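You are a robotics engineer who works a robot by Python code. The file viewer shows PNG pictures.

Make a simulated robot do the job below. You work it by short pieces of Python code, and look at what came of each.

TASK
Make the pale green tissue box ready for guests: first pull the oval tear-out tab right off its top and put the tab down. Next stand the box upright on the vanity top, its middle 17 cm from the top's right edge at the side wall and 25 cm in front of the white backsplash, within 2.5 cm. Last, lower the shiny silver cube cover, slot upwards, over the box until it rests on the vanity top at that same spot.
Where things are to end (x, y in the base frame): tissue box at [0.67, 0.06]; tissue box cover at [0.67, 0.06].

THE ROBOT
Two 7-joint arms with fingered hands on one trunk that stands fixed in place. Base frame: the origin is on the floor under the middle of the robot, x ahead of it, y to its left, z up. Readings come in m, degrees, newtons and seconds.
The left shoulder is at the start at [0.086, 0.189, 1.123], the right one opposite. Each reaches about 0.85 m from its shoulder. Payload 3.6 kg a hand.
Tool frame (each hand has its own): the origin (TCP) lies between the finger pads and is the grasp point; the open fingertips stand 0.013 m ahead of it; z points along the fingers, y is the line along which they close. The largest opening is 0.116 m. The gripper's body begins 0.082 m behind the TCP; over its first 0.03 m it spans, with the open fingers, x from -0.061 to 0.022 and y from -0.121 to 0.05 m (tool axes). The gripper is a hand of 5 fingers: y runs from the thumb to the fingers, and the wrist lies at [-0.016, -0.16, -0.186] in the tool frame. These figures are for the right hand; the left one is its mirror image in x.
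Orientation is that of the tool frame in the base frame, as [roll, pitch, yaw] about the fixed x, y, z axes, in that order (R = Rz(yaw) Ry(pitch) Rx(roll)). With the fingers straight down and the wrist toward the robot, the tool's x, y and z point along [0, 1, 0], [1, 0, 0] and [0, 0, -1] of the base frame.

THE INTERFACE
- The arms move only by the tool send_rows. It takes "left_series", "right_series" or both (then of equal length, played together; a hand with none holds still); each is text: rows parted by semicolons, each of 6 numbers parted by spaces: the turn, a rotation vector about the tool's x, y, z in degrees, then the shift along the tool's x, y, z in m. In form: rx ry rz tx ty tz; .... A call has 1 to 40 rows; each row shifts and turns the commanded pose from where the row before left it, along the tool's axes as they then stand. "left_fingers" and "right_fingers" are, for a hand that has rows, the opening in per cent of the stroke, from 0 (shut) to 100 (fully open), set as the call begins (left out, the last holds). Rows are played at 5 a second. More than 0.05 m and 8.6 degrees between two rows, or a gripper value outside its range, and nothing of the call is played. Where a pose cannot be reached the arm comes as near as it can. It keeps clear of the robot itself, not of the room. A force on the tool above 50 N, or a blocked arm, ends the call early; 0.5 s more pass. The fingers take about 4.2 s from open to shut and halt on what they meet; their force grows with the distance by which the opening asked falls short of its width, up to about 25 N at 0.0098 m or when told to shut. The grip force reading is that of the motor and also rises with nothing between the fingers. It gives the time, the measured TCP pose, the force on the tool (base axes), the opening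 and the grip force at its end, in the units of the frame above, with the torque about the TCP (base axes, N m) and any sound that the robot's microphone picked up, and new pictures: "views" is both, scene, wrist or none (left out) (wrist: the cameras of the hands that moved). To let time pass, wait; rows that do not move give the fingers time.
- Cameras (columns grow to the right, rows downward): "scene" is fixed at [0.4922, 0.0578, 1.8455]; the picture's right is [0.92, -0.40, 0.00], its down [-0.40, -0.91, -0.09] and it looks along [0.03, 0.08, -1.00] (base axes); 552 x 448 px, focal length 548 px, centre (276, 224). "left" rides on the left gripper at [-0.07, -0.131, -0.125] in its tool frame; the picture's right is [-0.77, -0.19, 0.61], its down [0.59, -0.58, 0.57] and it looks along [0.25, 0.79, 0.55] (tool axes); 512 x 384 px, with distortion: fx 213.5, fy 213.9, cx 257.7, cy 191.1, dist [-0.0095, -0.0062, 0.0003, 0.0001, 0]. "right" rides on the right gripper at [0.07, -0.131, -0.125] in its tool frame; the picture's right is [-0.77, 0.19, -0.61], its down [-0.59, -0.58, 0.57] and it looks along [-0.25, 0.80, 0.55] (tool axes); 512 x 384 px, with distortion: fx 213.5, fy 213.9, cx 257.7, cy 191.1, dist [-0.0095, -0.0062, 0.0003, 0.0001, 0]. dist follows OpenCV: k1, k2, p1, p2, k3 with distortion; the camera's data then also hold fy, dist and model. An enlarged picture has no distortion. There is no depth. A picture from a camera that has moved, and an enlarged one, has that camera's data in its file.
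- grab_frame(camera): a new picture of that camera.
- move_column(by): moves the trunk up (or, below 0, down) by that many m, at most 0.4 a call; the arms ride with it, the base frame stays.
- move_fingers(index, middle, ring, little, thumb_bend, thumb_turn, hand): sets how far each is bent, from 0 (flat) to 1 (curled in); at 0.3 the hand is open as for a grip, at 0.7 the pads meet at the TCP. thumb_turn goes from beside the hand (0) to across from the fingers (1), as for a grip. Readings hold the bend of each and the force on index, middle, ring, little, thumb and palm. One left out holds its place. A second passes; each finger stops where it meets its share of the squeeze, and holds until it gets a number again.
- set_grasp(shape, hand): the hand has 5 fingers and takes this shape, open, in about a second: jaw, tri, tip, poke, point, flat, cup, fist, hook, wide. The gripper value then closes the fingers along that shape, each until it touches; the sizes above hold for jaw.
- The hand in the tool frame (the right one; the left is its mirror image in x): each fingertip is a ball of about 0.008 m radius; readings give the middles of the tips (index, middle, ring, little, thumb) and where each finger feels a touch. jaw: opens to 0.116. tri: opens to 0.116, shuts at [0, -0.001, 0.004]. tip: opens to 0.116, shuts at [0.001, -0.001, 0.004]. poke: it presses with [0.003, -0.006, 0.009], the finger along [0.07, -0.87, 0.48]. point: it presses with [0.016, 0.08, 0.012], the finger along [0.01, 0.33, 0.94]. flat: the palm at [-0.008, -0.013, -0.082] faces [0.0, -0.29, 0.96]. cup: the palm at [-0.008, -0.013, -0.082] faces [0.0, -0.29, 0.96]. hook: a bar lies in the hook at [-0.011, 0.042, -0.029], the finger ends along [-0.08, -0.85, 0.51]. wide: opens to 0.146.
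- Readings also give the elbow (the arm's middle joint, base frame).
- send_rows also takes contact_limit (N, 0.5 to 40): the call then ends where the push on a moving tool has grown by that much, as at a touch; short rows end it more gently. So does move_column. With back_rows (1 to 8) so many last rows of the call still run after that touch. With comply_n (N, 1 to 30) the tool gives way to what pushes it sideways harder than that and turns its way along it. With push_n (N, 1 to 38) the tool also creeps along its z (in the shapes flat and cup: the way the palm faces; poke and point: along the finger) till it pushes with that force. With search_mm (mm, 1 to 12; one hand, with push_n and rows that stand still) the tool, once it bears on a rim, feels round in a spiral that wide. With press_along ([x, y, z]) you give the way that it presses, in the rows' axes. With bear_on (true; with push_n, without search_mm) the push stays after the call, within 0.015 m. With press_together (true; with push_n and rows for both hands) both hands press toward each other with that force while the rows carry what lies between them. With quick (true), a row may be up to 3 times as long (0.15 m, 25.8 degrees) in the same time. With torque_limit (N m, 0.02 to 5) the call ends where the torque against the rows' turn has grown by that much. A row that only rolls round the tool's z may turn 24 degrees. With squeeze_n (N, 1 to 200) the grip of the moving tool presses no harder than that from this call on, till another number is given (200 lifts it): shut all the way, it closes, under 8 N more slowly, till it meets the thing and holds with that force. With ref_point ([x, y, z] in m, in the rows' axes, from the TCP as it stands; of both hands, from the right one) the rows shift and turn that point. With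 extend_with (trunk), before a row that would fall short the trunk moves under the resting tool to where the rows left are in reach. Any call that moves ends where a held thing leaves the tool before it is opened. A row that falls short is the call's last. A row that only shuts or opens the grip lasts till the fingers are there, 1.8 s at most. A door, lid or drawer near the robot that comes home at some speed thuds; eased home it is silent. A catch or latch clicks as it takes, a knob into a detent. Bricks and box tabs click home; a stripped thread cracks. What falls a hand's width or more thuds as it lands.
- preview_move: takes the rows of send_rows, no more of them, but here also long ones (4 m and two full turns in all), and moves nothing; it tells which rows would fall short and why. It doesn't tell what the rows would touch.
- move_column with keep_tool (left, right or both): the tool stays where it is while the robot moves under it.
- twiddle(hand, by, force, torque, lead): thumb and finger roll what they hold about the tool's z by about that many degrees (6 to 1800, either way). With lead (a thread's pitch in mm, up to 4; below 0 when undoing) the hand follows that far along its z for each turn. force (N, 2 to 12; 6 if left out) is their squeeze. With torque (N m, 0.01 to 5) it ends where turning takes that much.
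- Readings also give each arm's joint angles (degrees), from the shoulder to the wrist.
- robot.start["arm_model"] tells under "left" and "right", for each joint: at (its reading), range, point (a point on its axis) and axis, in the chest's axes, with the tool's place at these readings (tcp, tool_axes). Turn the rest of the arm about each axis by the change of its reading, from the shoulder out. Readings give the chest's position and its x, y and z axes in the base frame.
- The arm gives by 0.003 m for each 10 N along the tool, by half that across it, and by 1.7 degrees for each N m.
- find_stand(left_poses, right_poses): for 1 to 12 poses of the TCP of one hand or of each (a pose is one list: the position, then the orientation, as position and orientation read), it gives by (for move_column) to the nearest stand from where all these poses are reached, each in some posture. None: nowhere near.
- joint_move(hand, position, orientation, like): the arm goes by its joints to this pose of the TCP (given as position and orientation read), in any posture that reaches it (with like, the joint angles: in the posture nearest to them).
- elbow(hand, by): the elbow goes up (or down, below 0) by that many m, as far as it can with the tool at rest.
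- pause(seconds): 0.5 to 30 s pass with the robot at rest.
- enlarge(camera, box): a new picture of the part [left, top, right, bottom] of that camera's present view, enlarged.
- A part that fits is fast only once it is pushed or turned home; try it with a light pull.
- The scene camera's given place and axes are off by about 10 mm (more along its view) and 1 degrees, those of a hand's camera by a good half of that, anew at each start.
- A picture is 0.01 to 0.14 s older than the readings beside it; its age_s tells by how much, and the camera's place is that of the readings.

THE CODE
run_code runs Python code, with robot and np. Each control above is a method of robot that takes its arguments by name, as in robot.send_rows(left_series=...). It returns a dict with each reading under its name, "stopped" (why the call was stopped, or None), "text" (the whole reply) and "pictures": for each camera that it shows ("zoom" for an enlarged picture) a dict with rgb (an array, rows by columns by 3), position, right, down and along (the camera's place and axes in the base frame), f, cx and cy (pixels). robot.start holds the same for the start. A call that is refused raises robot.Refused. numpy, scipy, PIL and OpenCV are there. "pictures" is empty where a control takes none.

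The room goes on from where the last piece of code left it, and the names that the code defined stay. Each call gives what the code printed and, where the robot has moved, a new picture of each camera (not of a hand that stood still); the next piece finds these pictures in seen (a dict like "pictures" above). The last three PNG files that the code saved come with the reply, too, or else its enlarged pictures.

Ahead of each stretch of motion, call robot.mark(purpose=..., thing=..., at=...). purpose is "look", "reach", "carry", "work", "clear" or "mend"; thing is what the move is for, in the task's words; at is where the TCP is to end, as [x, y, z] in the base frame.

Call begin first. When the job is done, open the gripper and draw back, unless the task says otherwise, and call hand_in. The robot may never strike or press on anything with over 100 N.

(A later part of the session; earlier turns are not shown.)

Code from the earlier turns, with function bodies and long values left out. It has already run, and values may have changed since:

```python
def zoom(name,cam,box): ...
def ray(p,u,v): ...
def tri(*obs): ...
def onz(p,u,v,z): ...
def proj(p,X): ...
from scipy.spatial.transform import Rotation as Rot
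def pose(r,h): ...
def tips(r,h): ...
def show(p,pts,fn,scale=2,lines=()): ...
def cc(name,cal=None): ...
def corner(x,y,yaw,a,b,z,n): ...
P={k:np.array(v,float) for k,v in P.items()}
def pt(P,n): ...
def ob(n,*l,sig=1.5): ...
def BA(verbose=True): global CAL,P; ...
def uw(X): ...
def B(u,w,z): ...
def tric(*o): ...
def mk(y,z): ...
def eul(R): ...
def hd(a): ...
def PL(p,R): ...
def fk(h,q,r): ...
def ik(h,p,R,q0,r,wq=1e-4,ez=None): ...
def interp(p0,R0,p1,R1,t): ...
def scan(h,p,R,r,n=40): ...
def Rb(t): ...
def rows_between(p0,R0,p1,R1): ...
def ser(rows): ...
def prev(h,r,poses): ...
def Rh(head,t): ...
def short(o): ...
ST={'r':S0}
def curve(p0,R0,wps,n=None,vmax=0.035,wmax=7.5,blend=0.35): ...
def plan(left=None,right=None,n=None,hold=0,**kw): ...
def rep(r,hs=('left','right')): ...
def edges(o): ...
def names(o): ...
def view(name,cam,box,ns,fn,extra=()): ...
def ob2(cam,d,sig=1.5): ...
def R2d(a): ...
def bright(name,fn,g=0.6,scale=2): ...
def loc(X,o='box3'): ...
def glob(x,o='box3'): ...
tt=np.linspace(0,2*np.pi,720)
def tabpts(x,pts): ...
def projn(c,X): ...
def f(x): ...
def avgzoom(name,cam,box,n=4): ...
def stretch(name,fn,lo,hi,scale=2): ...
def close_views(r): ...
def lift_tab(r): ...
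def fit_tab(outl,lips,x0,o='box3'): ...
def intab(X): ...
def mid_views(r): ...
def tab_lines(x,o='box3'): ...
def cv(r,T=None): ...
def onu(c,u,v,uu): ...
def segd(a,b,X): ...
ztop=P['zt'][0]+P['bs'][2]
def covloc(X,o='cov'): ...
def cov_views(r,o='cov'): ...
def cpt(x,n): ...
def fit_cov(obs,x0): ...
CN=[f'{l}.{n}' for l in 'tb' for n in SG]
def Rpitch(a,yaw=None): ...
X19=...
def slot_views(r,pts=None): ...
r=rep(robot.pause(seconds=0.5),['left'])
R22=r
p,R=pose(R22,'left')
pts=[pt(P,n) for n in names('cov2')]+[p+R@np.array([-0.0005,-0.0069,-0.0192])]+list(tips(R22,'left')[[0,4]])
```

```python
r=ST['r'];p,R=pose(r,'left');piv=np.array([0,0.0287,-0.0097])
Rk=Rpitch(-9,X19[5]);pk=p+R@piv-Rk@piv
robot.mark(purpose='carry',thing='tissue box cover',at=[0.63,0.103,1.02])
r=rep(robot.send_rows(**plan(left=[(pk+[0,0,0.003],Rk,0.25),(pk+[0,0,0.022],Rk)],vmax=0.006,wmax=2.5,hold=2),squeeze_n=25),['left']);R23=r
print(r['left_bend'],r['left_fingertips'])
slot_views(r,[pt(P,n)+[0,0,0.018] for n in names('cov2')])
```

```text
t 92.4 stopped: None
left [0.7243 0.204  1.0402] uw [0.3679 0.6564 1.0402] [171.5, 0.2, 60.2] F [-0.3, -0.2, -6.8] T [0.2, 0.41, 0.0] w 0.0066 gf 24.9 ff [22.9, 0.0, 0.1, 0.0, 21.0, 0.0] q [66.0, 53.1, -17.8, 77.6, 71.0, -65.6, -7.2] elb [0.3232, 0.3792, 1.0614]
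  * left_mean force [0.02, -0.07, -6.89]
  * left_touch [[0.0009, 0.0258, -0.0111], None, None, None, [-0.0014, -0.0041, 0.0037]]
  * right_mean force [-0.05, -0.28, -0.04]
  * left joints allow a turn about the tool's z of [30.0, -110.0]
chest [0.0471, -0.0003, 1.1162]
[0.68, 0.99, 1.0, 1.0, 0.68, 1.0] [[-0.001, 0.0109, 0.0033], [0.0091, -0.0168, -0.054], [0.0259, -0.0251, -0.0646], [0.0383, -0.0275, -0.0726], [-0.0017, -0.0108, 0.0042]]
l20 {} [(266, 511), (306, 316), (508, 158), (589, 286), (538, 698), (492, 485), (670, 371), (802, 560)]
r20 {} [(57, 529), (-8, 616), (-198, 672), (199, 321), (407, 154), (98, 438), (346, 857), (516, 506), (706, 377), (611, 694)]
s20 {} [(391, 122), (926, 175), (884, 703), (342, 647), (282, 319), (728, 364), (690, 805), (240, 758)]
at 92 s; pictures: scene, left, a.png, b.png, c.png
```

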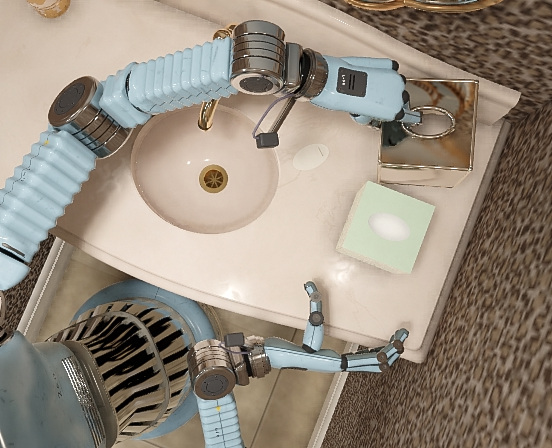

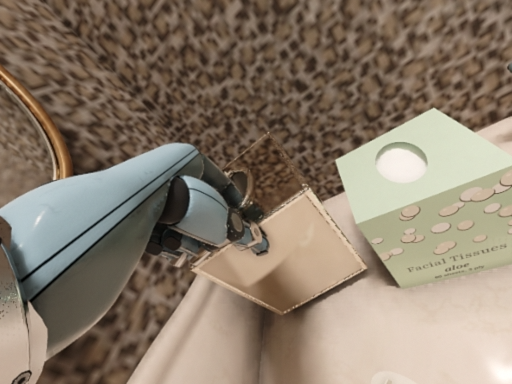

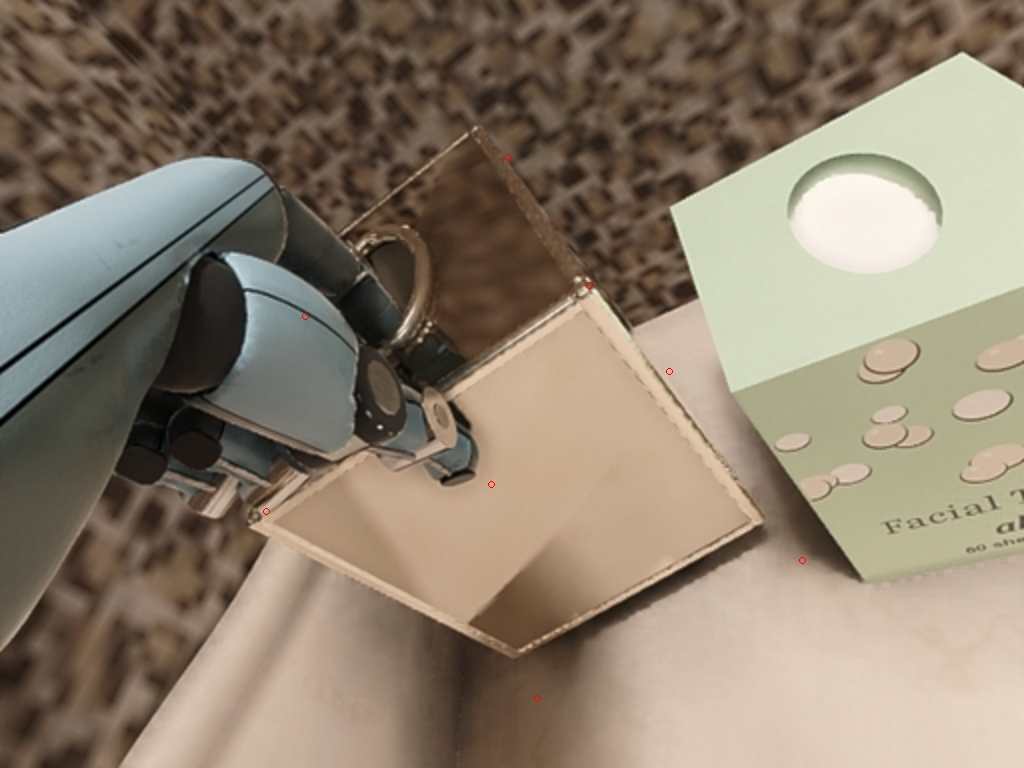

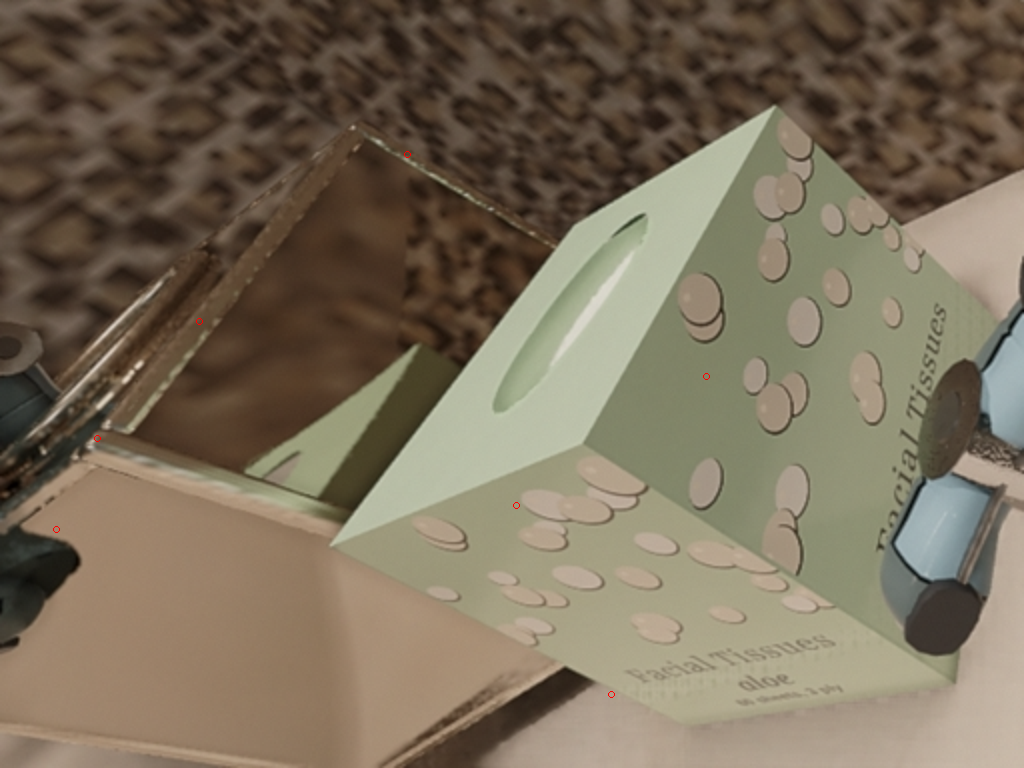

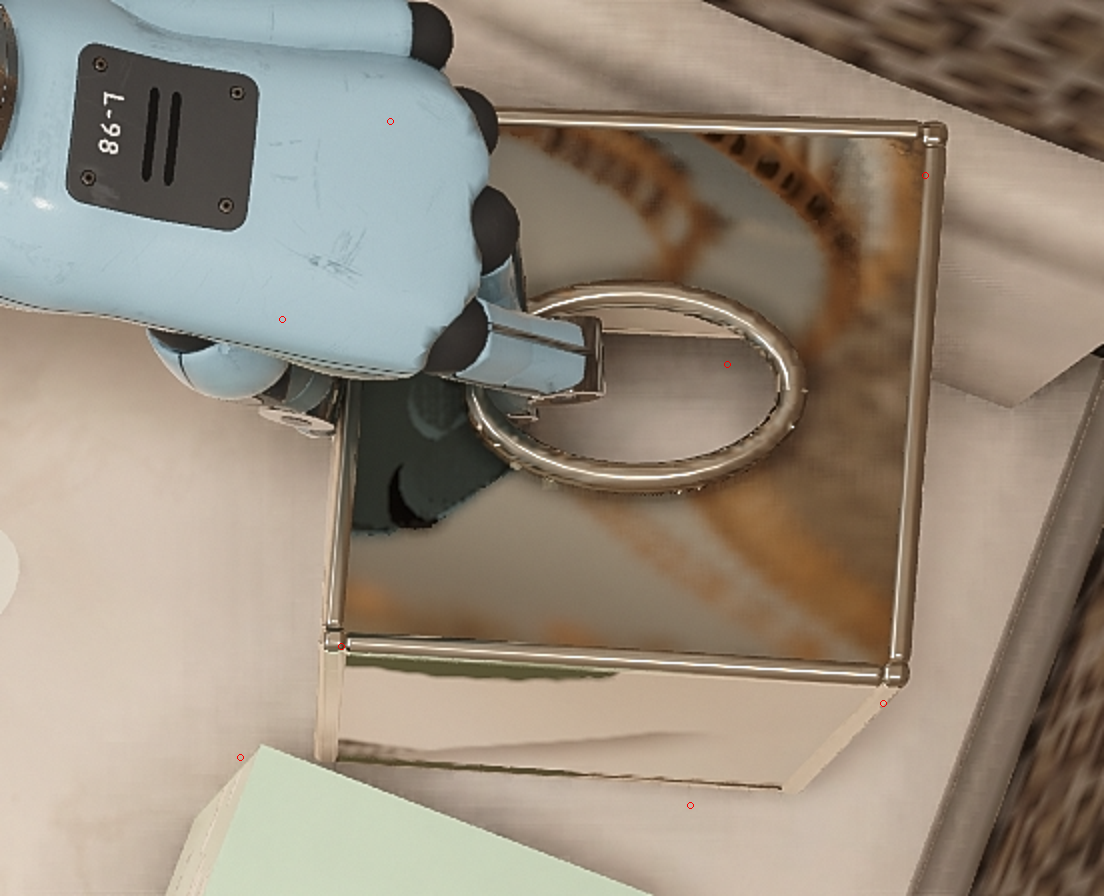

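```python
X23=fit_cov({'s20':{'t.FR':(897,674),'t.FL':(334,640),'t.BR':(933,133),'b.FR':(792,790),'b.FL':(325,758)},'l20':{'t.FR':(476,131),'t.FL':(582,287),'t.BL':(256,517),'b.BL':(516,654),'b.FL':(759,521)},'r20':{'t.FR':(357,130),'t.FL':(96,439)}},[.79,.17,.9,0,-.15,-.48])
def inhand(x,r):
    p,R=pose(r,'left');return R.T@(x[:3]-p),R.T@Rot.from_euler('xyz',x[3:]).as_matrix()
def hand_for(H,bottom,yaw):
    Rh_=R2d(yaw)@H[1].T;return np.array(bottom)-Rh_@H[0],Rh_
H23=inhand(X23,R23);print(H23)
bx=P['box4'];top23=X23[:3]+Rot.from_euler('xyz',X23[3:]).apply([0,0,P['cs'][2]])
w1=hand_for(H23,[top23[0],top23[1],ztop+0.04],X23[5]);w2=hand_for(H23,[bx[0],bx[1],ztop+0.035],bx[2]);w3=hand_for(H23,[bx[0],bx[1],ztop+0.02],bx[2])
print(w1[0],w3[0],eul(w3[1]))
pa=plan(left=[w1+(0.18,),w2+(0.3,),w3],vmax=0.016,wmax=3,hold=1)
o=robot.preview_move(**pa);print(short(o),len(pa['left_series'].split(';')))
if 'every row is in reach' in o:
    r=rep(robot.send_rows(**pa),['left']);R24=r
def held_pts(H,r):
    p,R=pose(r,'left');x=np.r_[p+R@H[0],Rot.from_matrix(R@H[1]).as_euler('xyz')];return x,[cpt(x,n) for n in CN]
def align_views(H,r,tag):
    x,pts=held_pts(H,r);print('pred',x[:3],np.degrees(x[3:]))
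    view('l'+tag,'left',[170,115,400,350],names('box4'),'a.png',pts)
    view('r'+tag,'right',[0,130,260,384],names('box4'),'b.png',pts)
    view('s'+tag,'scene',[325,150,485,290],names('box4'),'c.png',pts)
align_views(H23,r,'24')
```

```text
cover [0.7955 0.1652 0.9017] [  0.561   -8.5098 -28.6798] [ 5.  0.  4.  2.  4. -1. -1. -6. -2. -3.  3.  0.  5.  2.  4.  1.  3. -2.  3. -6. -2. -1. -4.  4.]
(array([0.0022, 0.0597, 0.149 ]), array([[ 0.0188,  0.9997, -0.0161],
       [ 0.9998, -0.0188,  0.    ],
       [-0.0003, -0.0161, -0.9999]]))
[0.7219 0.2052 1.1856] [0.6311 0.1034 1.1656] [np.float64(179.99773451427916), np.float64(0.9244373156205945), np.float64(43.99797535690488)]
every row is in reach 21
t 96.9 stopped: None
left [0.6276 0.1023 1.1666] uw [0.3714 0.5161 1.1666] [179.5, 0.3, 44.1] F [-0.6, -1.1, -6.9] T [0.34, 0.3, -0.03] w 0.0098 gf 25.2 ff [23.8, 0.1, 0.0, 0.1, 23.7, 0.0] q [85.4, 51.0, -19.8, 81.3, 81.3, -89.0, -2.5] elb [0.3599, 0.3429, 1.1445]
  * left_touch [[0.0011, 0.026, -0.0114], None, None, None, [-0.0032, -0.0044, 0.003]]
  * left joints allow a turn about the tool's z of [40.0, -120.0]
chest [0.0461, 0.0001, 1.1175]
pred [0.6711 0.0595 1.0181] [  0.6149  -0.5094 -44.819 ]
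l24 {'box4.t.BL': (535, 626), 'box4.t.BR': (473, 434), 'box4.t.FR': (636, 326), 'box4.t.FL': (755, 501), 'box4.b.BL': (650, 691), 'box4.b.BR': (575, 515), 'box4.b.FR': (719, 428), 'box4.b.FL': (836, 595)} [(212, 489), (225, 244), (457, 58), (578, 231), (503, 640), (437, 412), (628, 284), (773, 486)]
r24 {'box4.t.BL': (255, 596), 'box4.t.BR': (450, 342), 'box4.t.FR': (609, 248), 'box4.t.FL': (454, 515), 'box4.b.BL': (536, 737), 'box4.b.BR': (628, 479), 'box4.b.FR': (787, 420), 'box4.b.FL': (749, 704)} [(-628, 242), (63, 33), (214, -196), (-709, -178), (156, 600), (414, 306), (596, 190), (387, 497)]
s24 {'box4.t.BL': (316, 198), 'box4.t.BR': (746, 363), 'box4.t.FR': (586, 792), 'box4.t.FL': (153, 623), 'box4.b.BL': (247, 271), 'box4.b.BR': (622, 416), 'box4.b.FR': (481, 790), 'box4.b.FL': (104, 643)} [(422, -4), (1057, 235), (824, 867), (184, 619), (305, 143), (814, 336), (625, 845), (112, 645)]
at 97 s; pictures: scene, left, a.png, b.png, c.png
```

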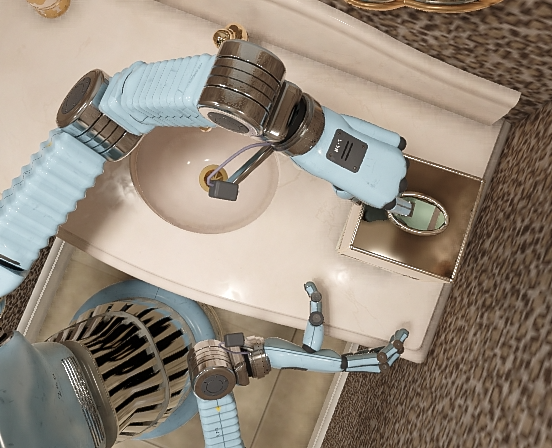

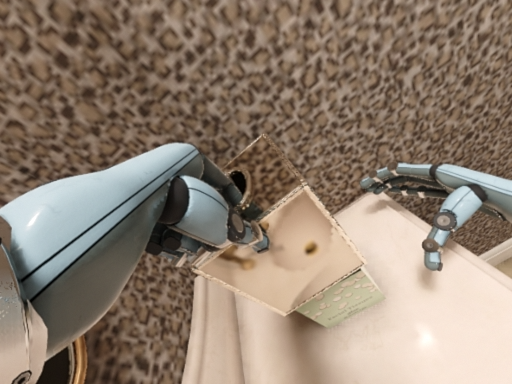

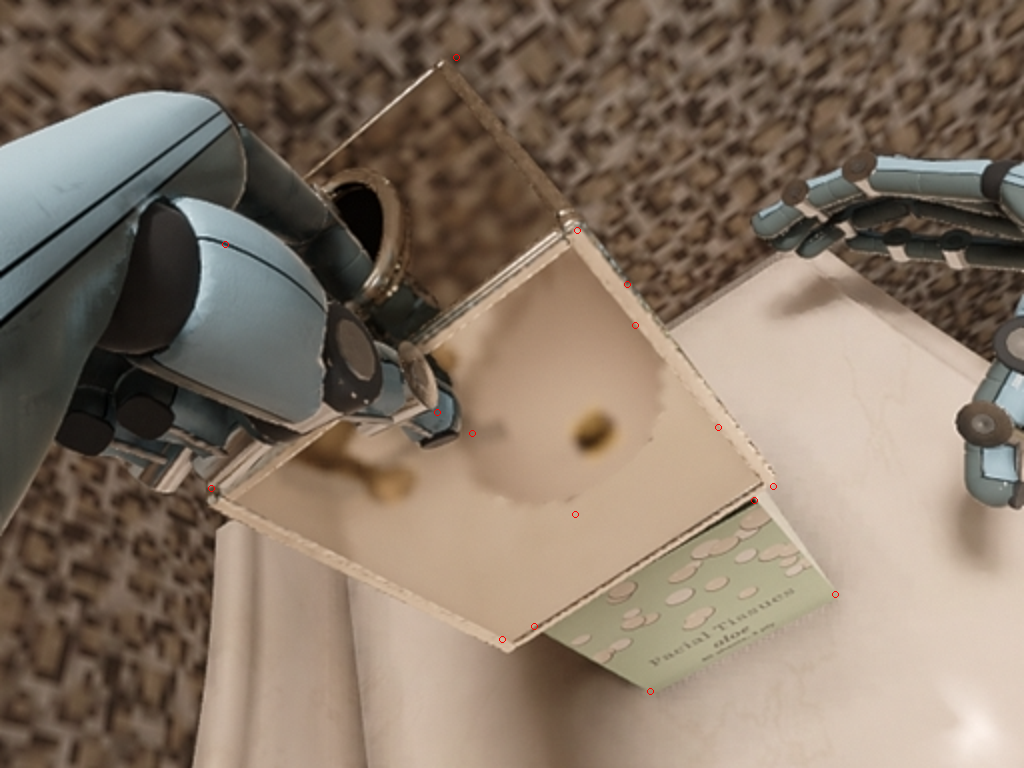

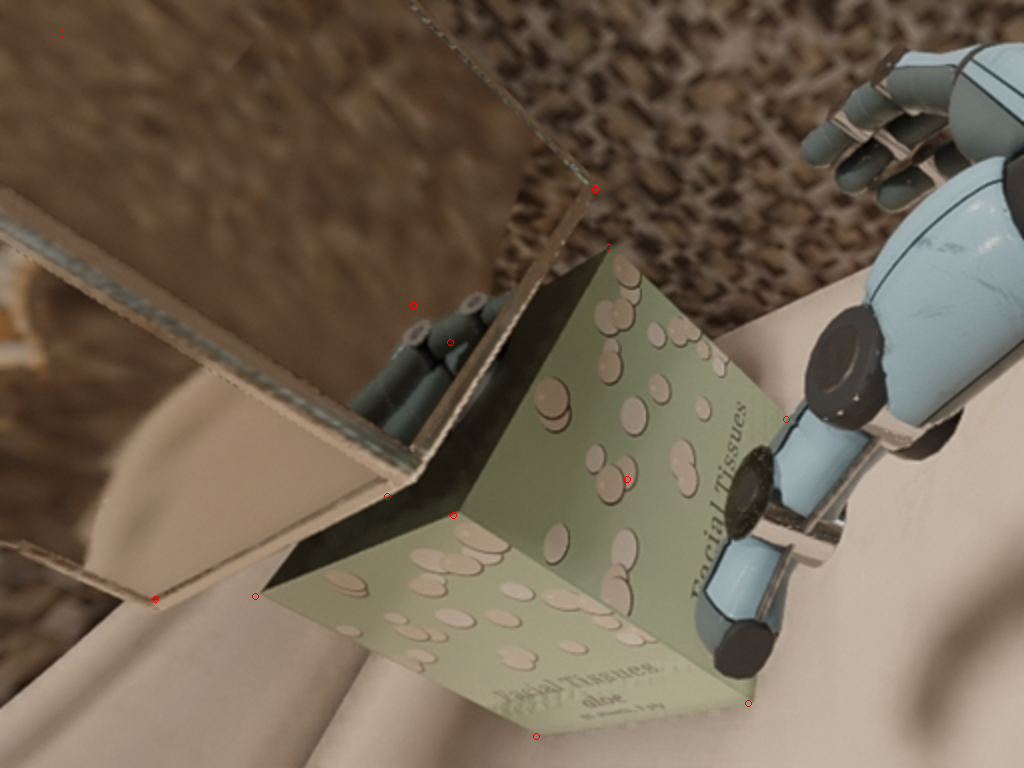

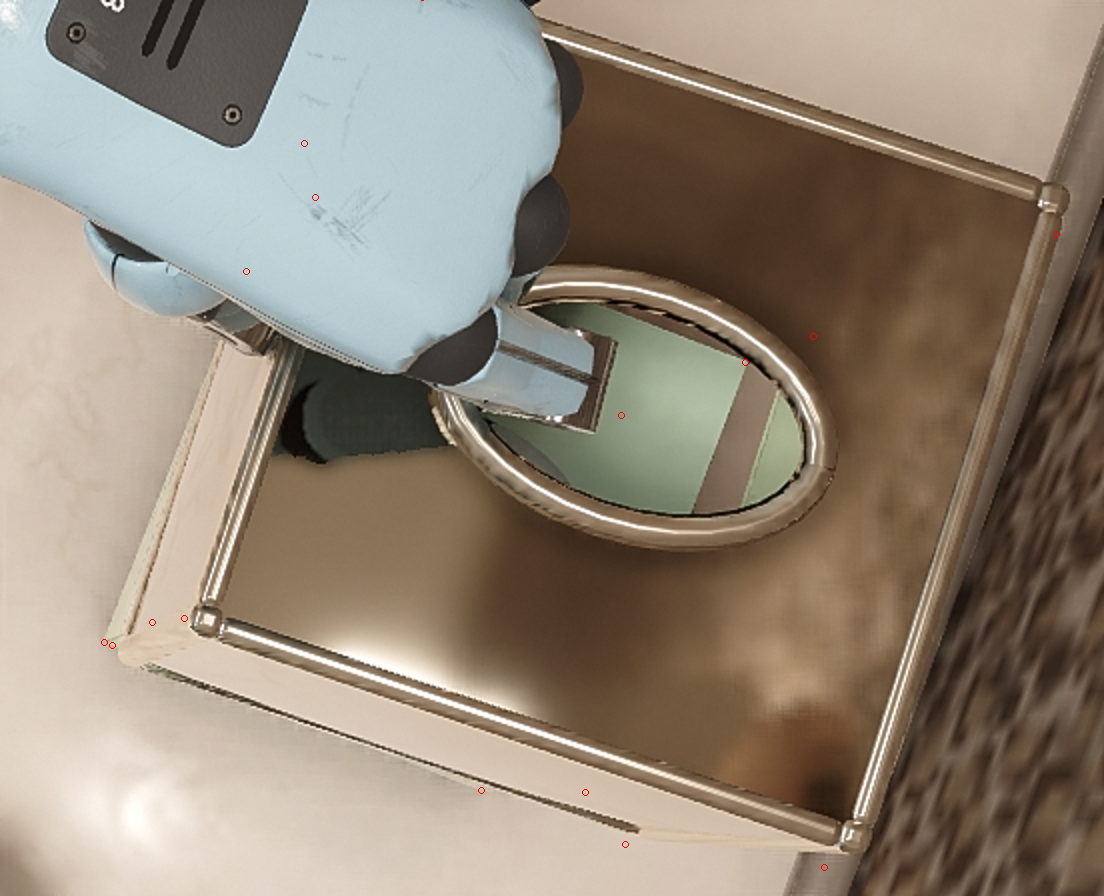

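```python
x0,_=held_pts(H23,R24)
X24=fit_cov({'s24':{'t.FR':(852,835),'t.FL':(205,620),'t.BR':(1052,199),'b.FR':(647,836),'b.FL':(129,654)},'l24':{'t.FR':(444,66),'t.FL':(570,222),'t.BL':(214,498),'b.BL':(509,647),'b.FL':(768,483)},'r24':{'b.FR':(592,189),'b.FL':(412,472),'b.BL':(159,605)}},x0)
H24=inhand(X24,R24)
w3=hand_for(H24,[bx[0],bx[1],ztop+0.008],bx[2]);print(w3[0],eul(w3[1]))
r=rep(robot.send_rows(**plan(left=[w3],n=5,hold=1)),['left']);R25=r
align_views(H24,r,'25')
```

```text
cover [0.6734 0.0597 1.0167] [ -0.1584  -0.7648 -42.1798] [ 2.  4. -1.  1.  1.  0.  2. -4. -1.  2. -3. -0.  0.  5.  1.  1. -0. -4.  1. -8. -0. -0. -7.  6.  2.  2.]
[0.6299 0.1034 1.1554] [np.float64(-179.72651010771344), np.float64(0.19150516479485344), np.float64(41.36059522229603)]
t 98.4 stopped: None
left [0.6298 0.1044 1.1545] uw [0.3715 0.5192 1.1545] [-179.8, 0.5, 41.1] F [-1.0, -0.4, -7.4] T [0.31, 0.31, 0.0] w 0.0098 gf 25.2 ff [23.6, 0.0, 0.0, 0.0, 23.3, 0.0] q [85.0, 50.1, -19.8, 78.8, 82.7, -89.3, -6.9] elb [0.3613, 0.3398, 1.1385]
  * left_touch [[0.001, 0.0275, -0.0112], None, None, None, [-0.0032, -0.0038, 0.0035]]
  * left joints allow a turn about the tool's z of [40.0, -130.0]
chest [0.0461, 0.0003, 1.1175]
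pred [0.6717 0.0605 1.0039] [ -0.3126  -0.0533 -45.1836]
l25 {'box4.t.BL': (529, 622), 'box4.t.BR': (457, 430), 'box4.t.FR': (619, 313), 'box4.t.FL': (747, 481), 'box4.b.BL': (646, 685), 'box4.b.BR': (562, 510), 'box4.b.FR': (703, 416), 'box4.b.FL': (827, 576)} [(220, 507), (220, 261), (446, 68), (578, 235), (512, 647), (436, 422), (620, 287), (774, 480)]
r25 {'box4.t.BL': (256, 595), 'box4.t.BR': (451, 342), 'box4.t.FR': (609, 247), 'box4.t.FL': (455, 514), 'box4.b.BL': (537, 736), 'box4.b.BR': (628, 479), 'box4.b.FR': (787, 419), 'box4.b.FL': (749, 703)} [(-512, 291), (106, 69), (253, -147), (-550, -70), (201, 620), (440, 326), (618, 215), (428, 528)]
s25 {'box4.t.BL': (316, 198), 'box4.t.BR': (746, 363), 'box4.t.FR': (586, 792), 'box4.t.FL': (153, 623), 'box4.b.BL': (247, 271), 'box4.b.BR': (622, 416), 'box4.b.FR': (481, 790), 'box4.b.FL': (104, 643)} [(423, -4), (1040, 234), (812, 850), (187, 603), (298, 149), (796, 342), (610, 840), (107, 640)]
at 98 s; pictures: scene, left, a.png, b.png, c.png
```

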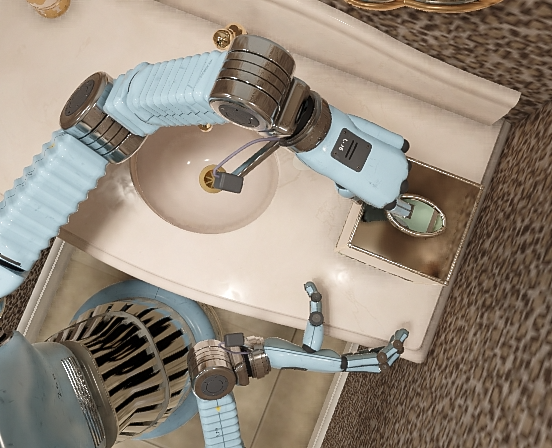

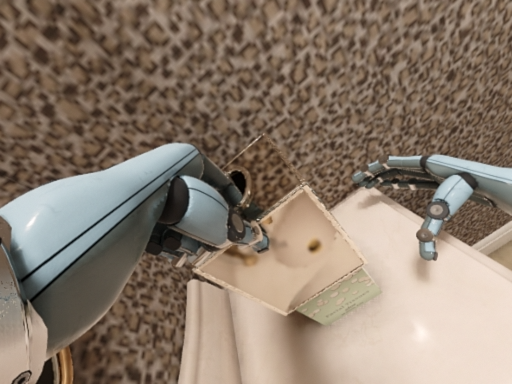

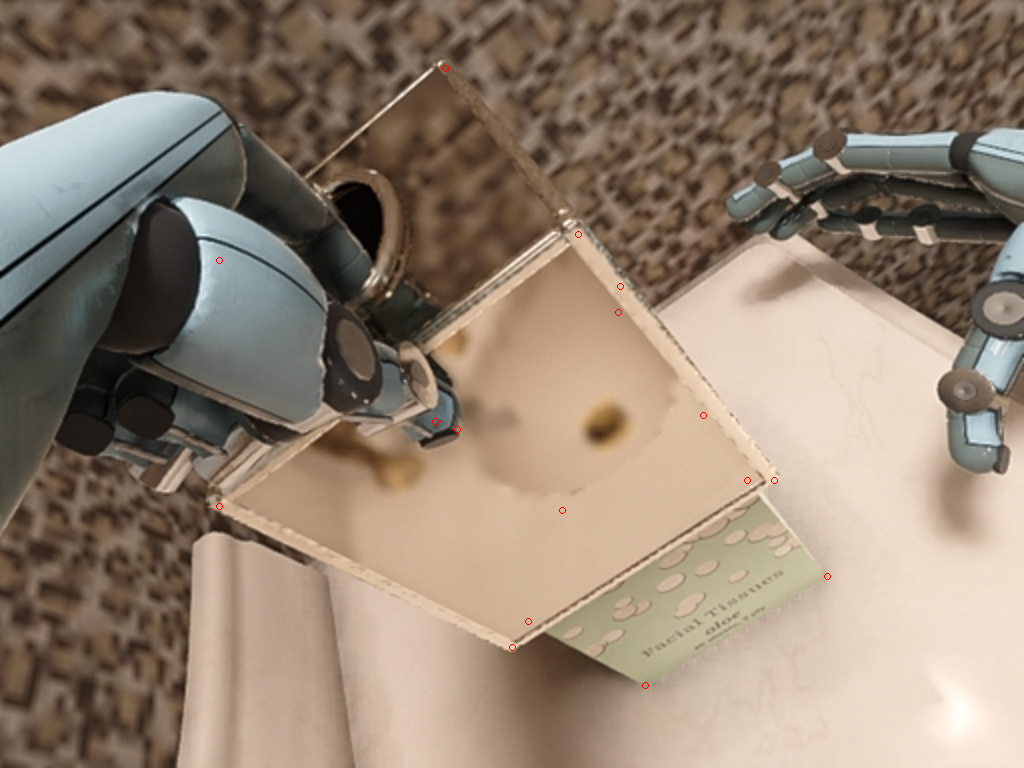

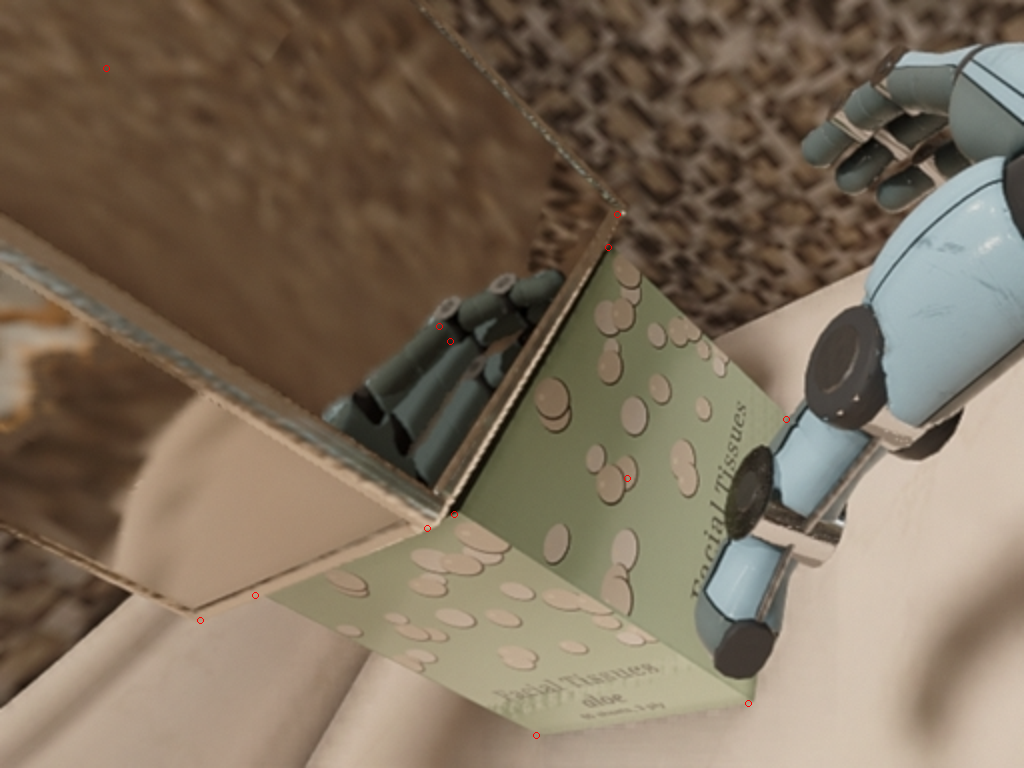

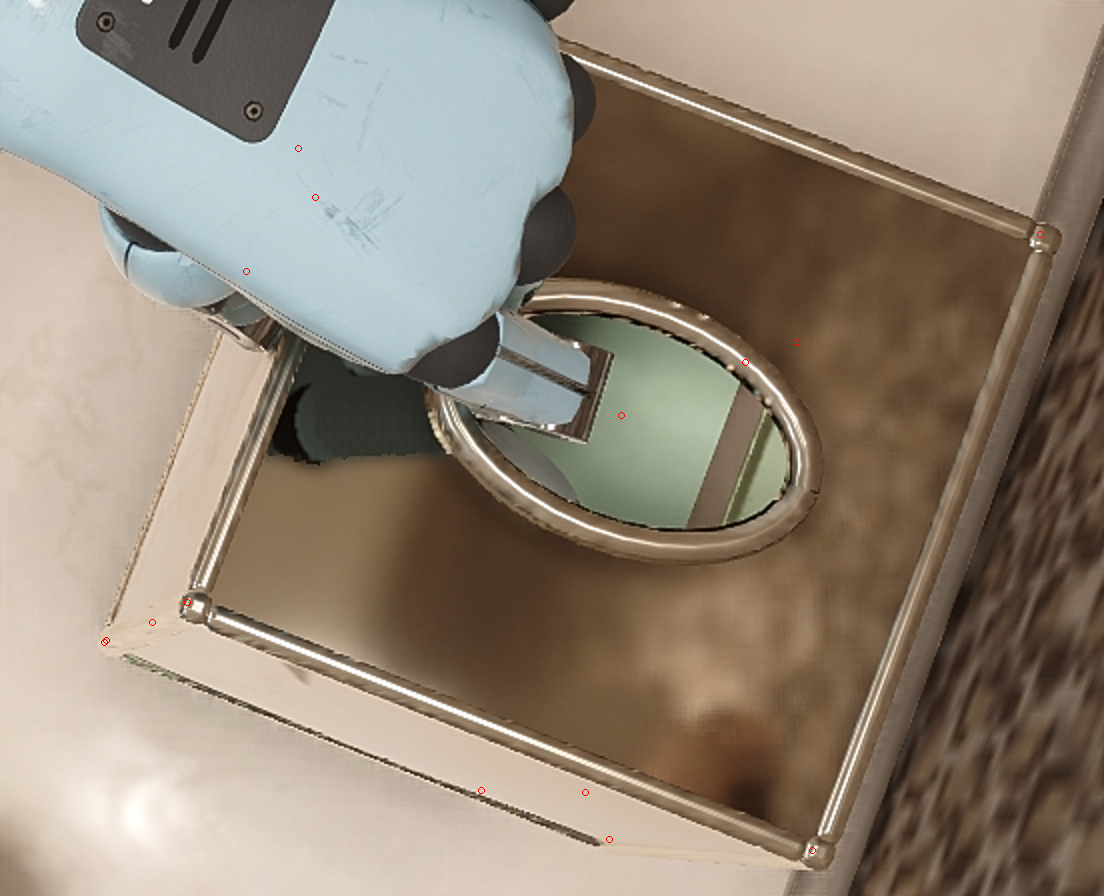

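```python
r=ST['r'];p,R=pose(r,'left');pe=p+B(0.0003,0.0005,-0.137)
robot.mark(purpose='carry',thing='tissue box cover',at=[float(v) for v in pe])
d=R.T@(pe-p);fr=np.array([.002,.004]+[.005]*23+[.004,.003]+[.0015]*6);fr=fr/fr.sum()
r=rep(robot.send_rows(left_series=ser([np.r_[0,0,0,d*f] for f in fr]),contact_limit=5),['left']);R26=r
align_views(H24,r,'26')
```

```text
t 105.8 stopped: stopped in row 33 (left hand): the force on the tool changed by as much as was asked; the commanded pose now lies on the row's line, as far along as the tool got
left [0.6305 0.1066 1.0209] uw [0.3705 0.5212 1.0209] [-179.9, 0.4, 41.1] F [-0.2, 0.1, -5.2] T [0.24, 0.24, 0.02] w 0.0074 gf 25.0 ff [23.2, 0.0, 0.1, 0.0, 23.5, 0.0] q [65.8, 49.6, -19.6, 90.5, 78.0, -78.2, -8.4] elb [0.3317, 0.3661, 1.0468]
  * left_touch [[-0.0003, 0.0278, -0.0113], None, None, None, [-0.003, -0.0028, 0.0036]]
  * left joints allow a turn about the tool's z of [50.0, -140.0]
  * stopped in row 33 (left hand) the force on the tool changed by as much as was asked; the commanded pose now lies on the row's line, as far along as the tool got
chest [0.046, 0.0001, 1.1175]
pred [0.6728 0.0627 0.8704] [ -0.2193  -0.1596 -45.183 ]
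l26 {'box4.t.BL': (325, 506), 'box4.t.BR': (295, 302), 'box4.t.FR': (486, 147), 'box4.t.FL': (602, 302), 'box4.b.BL': (520, 613), 'box4.b.BR': (450, 422), 'box4.b.FR': (613, 302), 'box4.b.FL': (741, 469)} [(218, 509), (218, 263), (444, 71), (575, 238), (510, 649), (434, 423), (618, 289), (772, 482)]
r26 {'box4.t.BL': (254, 596), 'box4.t.BR': (450, 342), 'box4.t.FR': (608, 248), 'box4.t.FL': (453, 515), 'box4.b.BL': (536, 737), 'box4.b.BR': (627, 479), 'box4.b.FR': (786, 420), 'box4.b.FL': (748, 704)} [(99, 585), (384, 292), (559, 169), (308, 472), (512, 772), (621, 474), (800, 405), (761, 743)]
s26 {'box4.t.BL': (316, 198), 'box4.t.BR': (746, 363), 'box4.t.FR': (586, 792), 'box4.t.FL': (153, 623), 'box4.b.BL': (247, 271), 'box4.b.BR': (622, 416), 'box4.b.FR': (481, 790), 'box4.b.FL': (104, 643)} [(316, 113), (832, 313), (639, 828), (118, 622), (228, 225), (657, 393), (495, 822), (62, 650)]
at 106 s; pictures: scene, left, a.png, b.png, c.png
```

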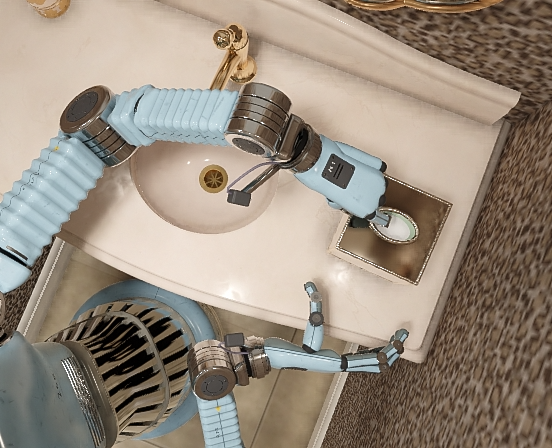

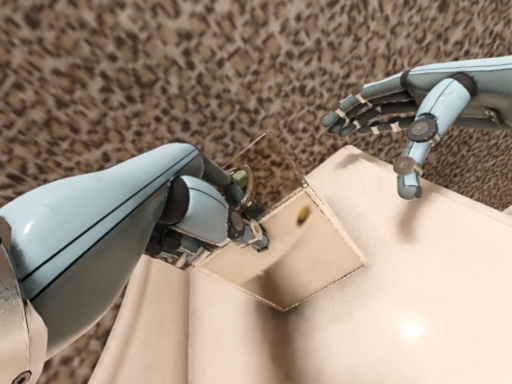

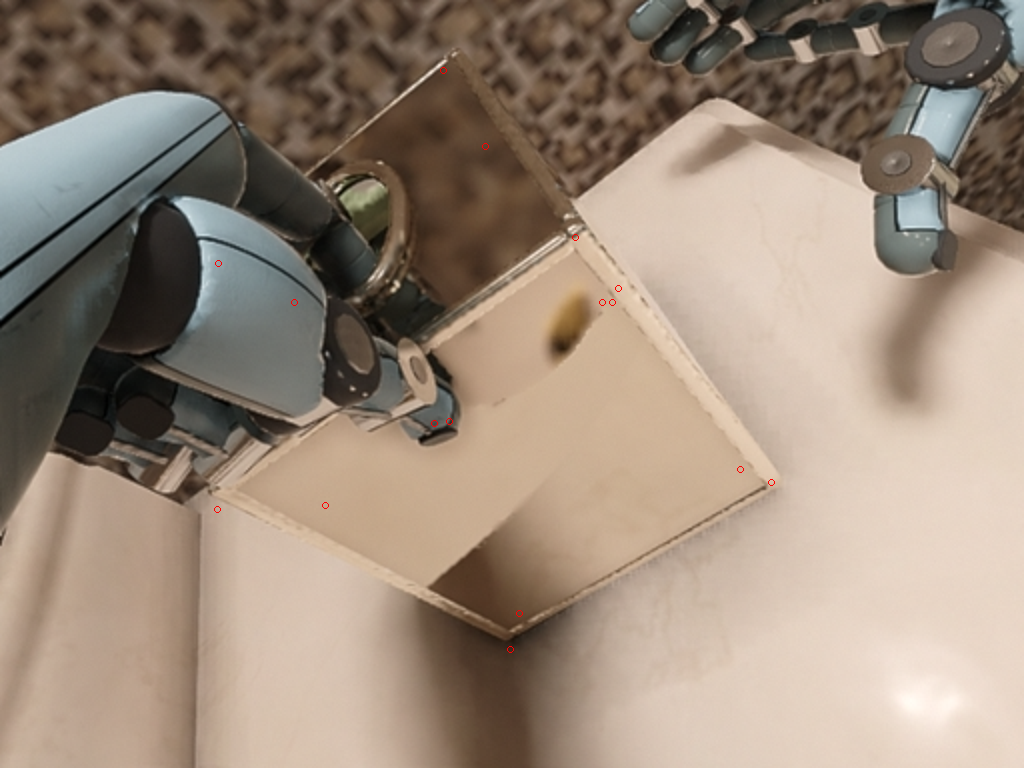

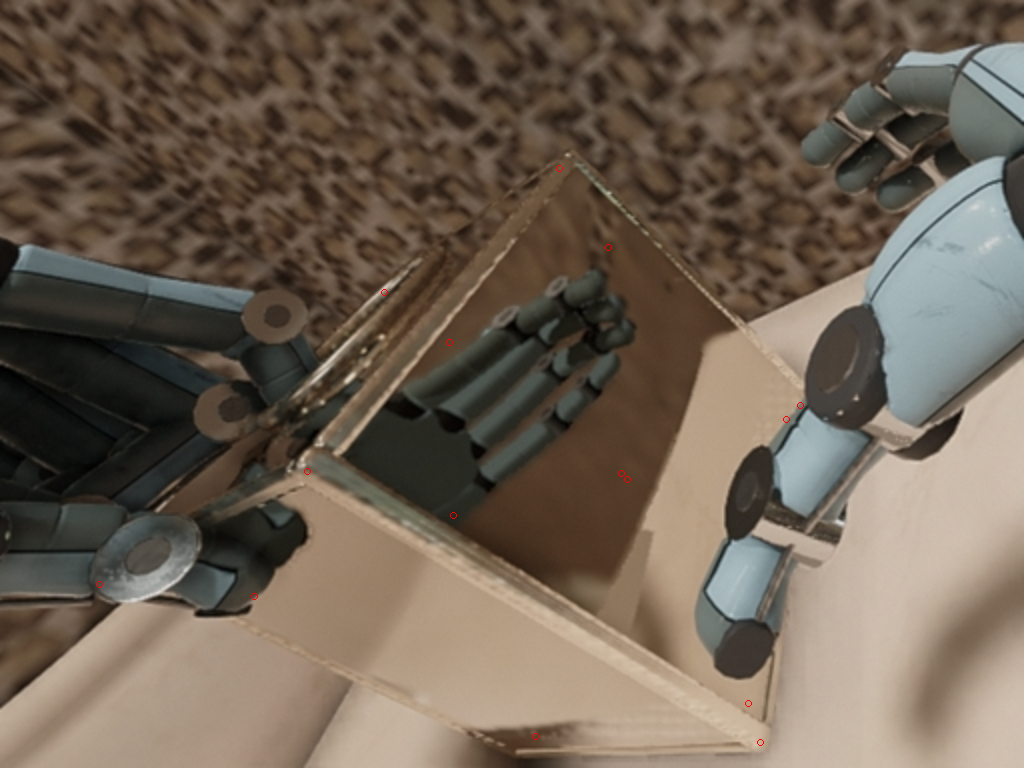

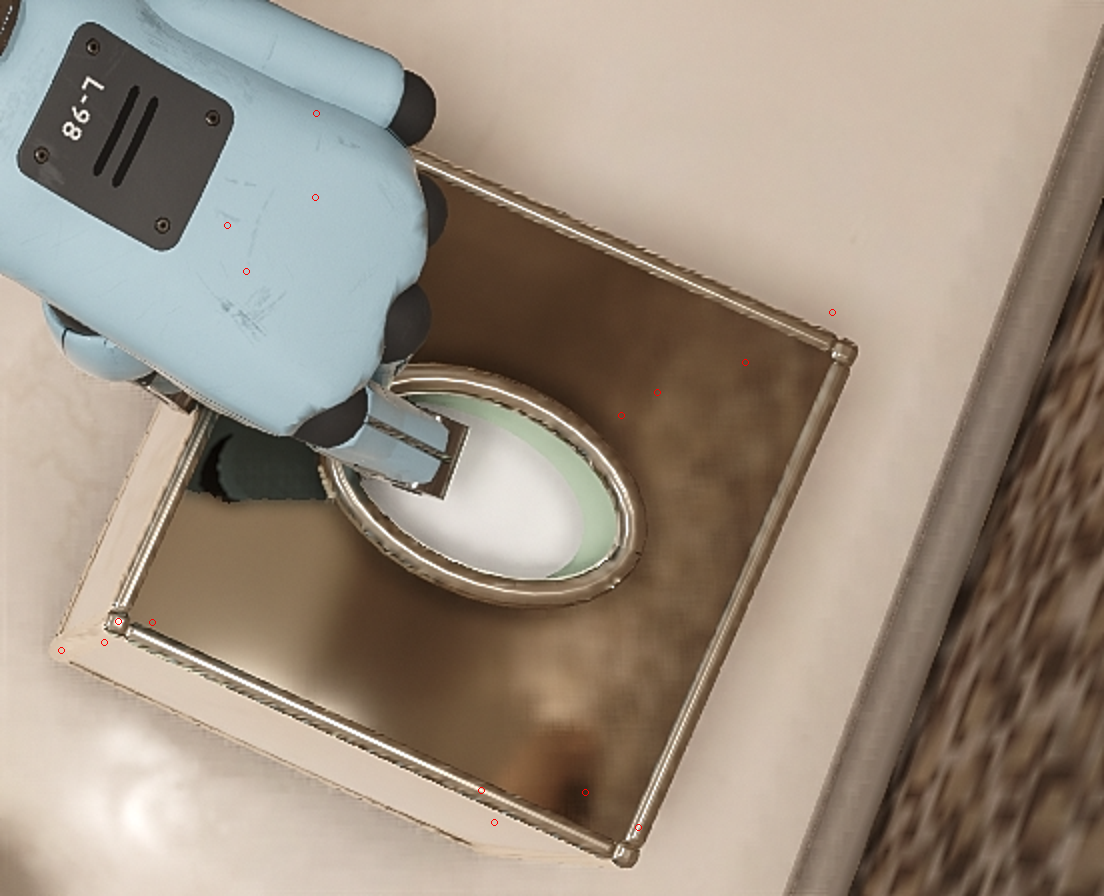

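```python
x0,_=held_pts(H24,R26)
X26=fit_cov({'s26':{'t.FR':(625,853),'t.FL':(117,624),'t.BR':(843,352),'b.FR':(480,848),'b.FL':(60,651)},'l26':{'t.FR':(455,55),'t.FL':(573,224),'t.BL':(215,488),'b.BL':(509,636),'b.FL':(773,479)},'r26':{'t.FR':(570,158),'t.FL':(318,458),'b.FL':(762,742)}},x0)
r=rep(robot.send_rows(left_series=ser([[0,0,0,0,0,0.001]]*2)),['left'])
p,R=pose(r,'left');pu=p+B(-0.04,-0.05,0.14)
robot.mark(purpose='clear',thing='tissue box cover',at=[float(v) for v in pu])
r=rep(robot.send_rows(left_series=ser([[0]*6]),left_fingers=80),['left'])
print(r['left_fingertips'])
if r['left_fingertips'][0][1]<0.033:
    r=rep(robot.send_rows(left_series=ser([[0]*6]*4)),['left']);print(r['left_fingertips'])
if r['left_fingertips'][0][1]>0.033:
    p,R=pose(r,'left')
    r=rep(robot.send_rows(**plan(left=[(p+R@[0,0.008,-0.006],R),(p+R@[0,0.008,-0.06],R,0.25),(pu,R)],vmax=0.018)),['left'])
R27=r
```

```text
cover [0.6709 0.0581 0.8714] [ -0.3269   0.3261 -47.6731] [  6.   4.   2.   4.   3.  -2.   2.  -3.  -3.   4.   1.   2.   2.   4.   2.  -2.  -1.  -2.   2.   0.   0.   0. -12.   5.  -1.   1.]
t 106.2 stopped: None
left [0.6307 0.1062 1.0208] uw [0.3709 0.5211 1.0208] [-179.7, 0.3, 41.2] F [-1.8, 1.2, -2.3] T [0.28, 0.23, 0.01] w 0.0074 gf 25.0 ff [21.9, 0.0, 0.0, 0.0, 24.5, 0.0] q [65.8, 49.5, -19.6, 90.4, 77.8, -78.0, -8.4] elb [0.3317, 0.3661, 1.0468]
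  * left_touch [[-0.0004, 0.0277, -0.0115], None, None, None, [-0.0024, -0.0027, 0.0028]]
  * left joints allow a turn about the tool's z of [50.0, -140.0]
chest [0.0457, 0.0003, 1.1176]
t 108.4 stopped: None
left [0.6299 0.1063 1.0234] uw [0.3702 0.5206 1.0234] [180.0, 0.4, 41.1] F [-1.3, 0.8, 3.9] T [0.01, -0.06, 0.08] w 0.0918 gf 0.2 ff [0.0, 4.1, 0.0, 0.0, 0.1, 0.1] q [65.9, 49.6, -19.6, 90.4, 78.0, -78.2, -8.4] elb [0.3331, 0.3652, 1.0491]
  * left_mean force [0.23, 0.58, 0.33]
  * left_touch [None, [0.0102, -0.0013, -0.0138], None, None, None]
  * right_mean force [-0.04, 0.0, -0.14]
  * left joints allow a turn about the tool's z of [50.0, -140.0]
chest [0.0441, 0.0005, 1.117]
[[0.0, 0.0546, 0.0051], [0.0092, -0.0219, -0.0423], [0.0268, -0.0263, -0.0516], [0.038, -0.0276, -0.0606], [0.0002, -0.0537, 0.0051]]
t 111.9 stopped: None
left [0.5676 0.0983 1.1552] uw [0.3318 0.4709 1.1552] [-179.9, 0.5, 41.1] F [0.2, 0.6, -0.7] T [-0.01, -0.02, 0.0] w 0.0917 gf 0.1 ff [0.0, 0.0, 0.0, 0.1, 0.0, 0.0] q [79.6, 54.2, -15.6, 95.4, 85.3, -91.7, 4.1] elb [0.3457, 0.3674, 1.1223]
  * left joints allow a turn about the tool's z of [60.0, -140.0]
chest [0.0446, 0.0005, 1.1169]
at 112 s; pictures: scene, left
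```

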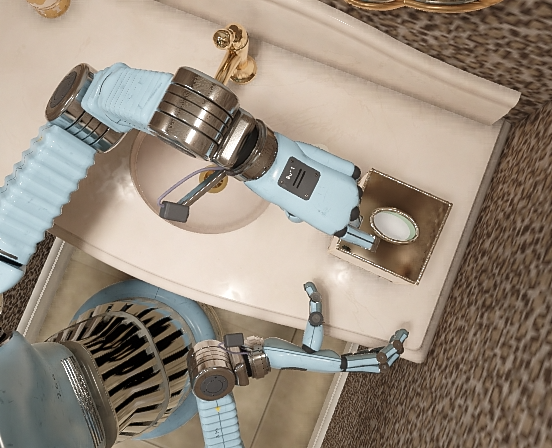

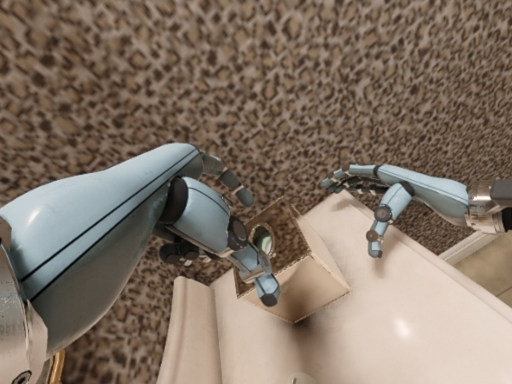

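```python
pts=[cpt(np.r_[X26[:2],P['zt'][0],0,0,X26[5]],n) for n in CN]
view('l27','left',[200,170,380,384],[],'a.png',pts)
view('r27','right',[0,130,280,384],[],'b.png',pts)
view('s27','scene',[315,150,485,295],[],'c.png',pts+[glob([.0325*np.cos(t),.02*np.sin(t),0],'box4') for t in tt[::45]])
s0=cc('s0');print('cover',X26[:3],uw(X26[:3]),'edge',uw(onz(s0,466,238,.86)),'splash',uw(onz(s0,400,95,.872)))
print([uw(t) for t in tips(R27,'right')])
```

```text
l27 {} [(328, 446), (297, 226), (482, 93), (580, 287), (520, 537), (457, 338), (616, 236), (727, 422)]
r27 {} [(125, 557), (403, 275), (575, 157), (318, 462), (523, 749), (635, 459), (814, 399), (767, 739)]
s27 {} [(373, 125), (864, 340), (655, 830), (160, 609), (284, 228), (692, 408), (517, 817), (105, 632), (606, 523), (608, 491), (590, 456), (557, 425), (512, 401), (463, 389), (418, 390), (382, 404), (362, 429), (361, 461), (379, 495), (412, 526), (457, 550), (506, 562), (552, 561), (587, 547)]
cover [0.6709 0.0581 0.8714] [0.4333 0.5155 0.8714] edge [0.5885 0.5699 0.86  ] splash [0.386  0.7683 0.872 ]
[array([0.5144, 0.3732, 0.9763]), array([0.5139, 0.3683, 0.9584]), array([0.5132, 0.3597, 0.9426]), array([0.5067, 0.3358, 0.9328]), array([0.3539, 0.3869, 0.9666])]
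at 112 s; pictures: a.png, b.png, c.png
```

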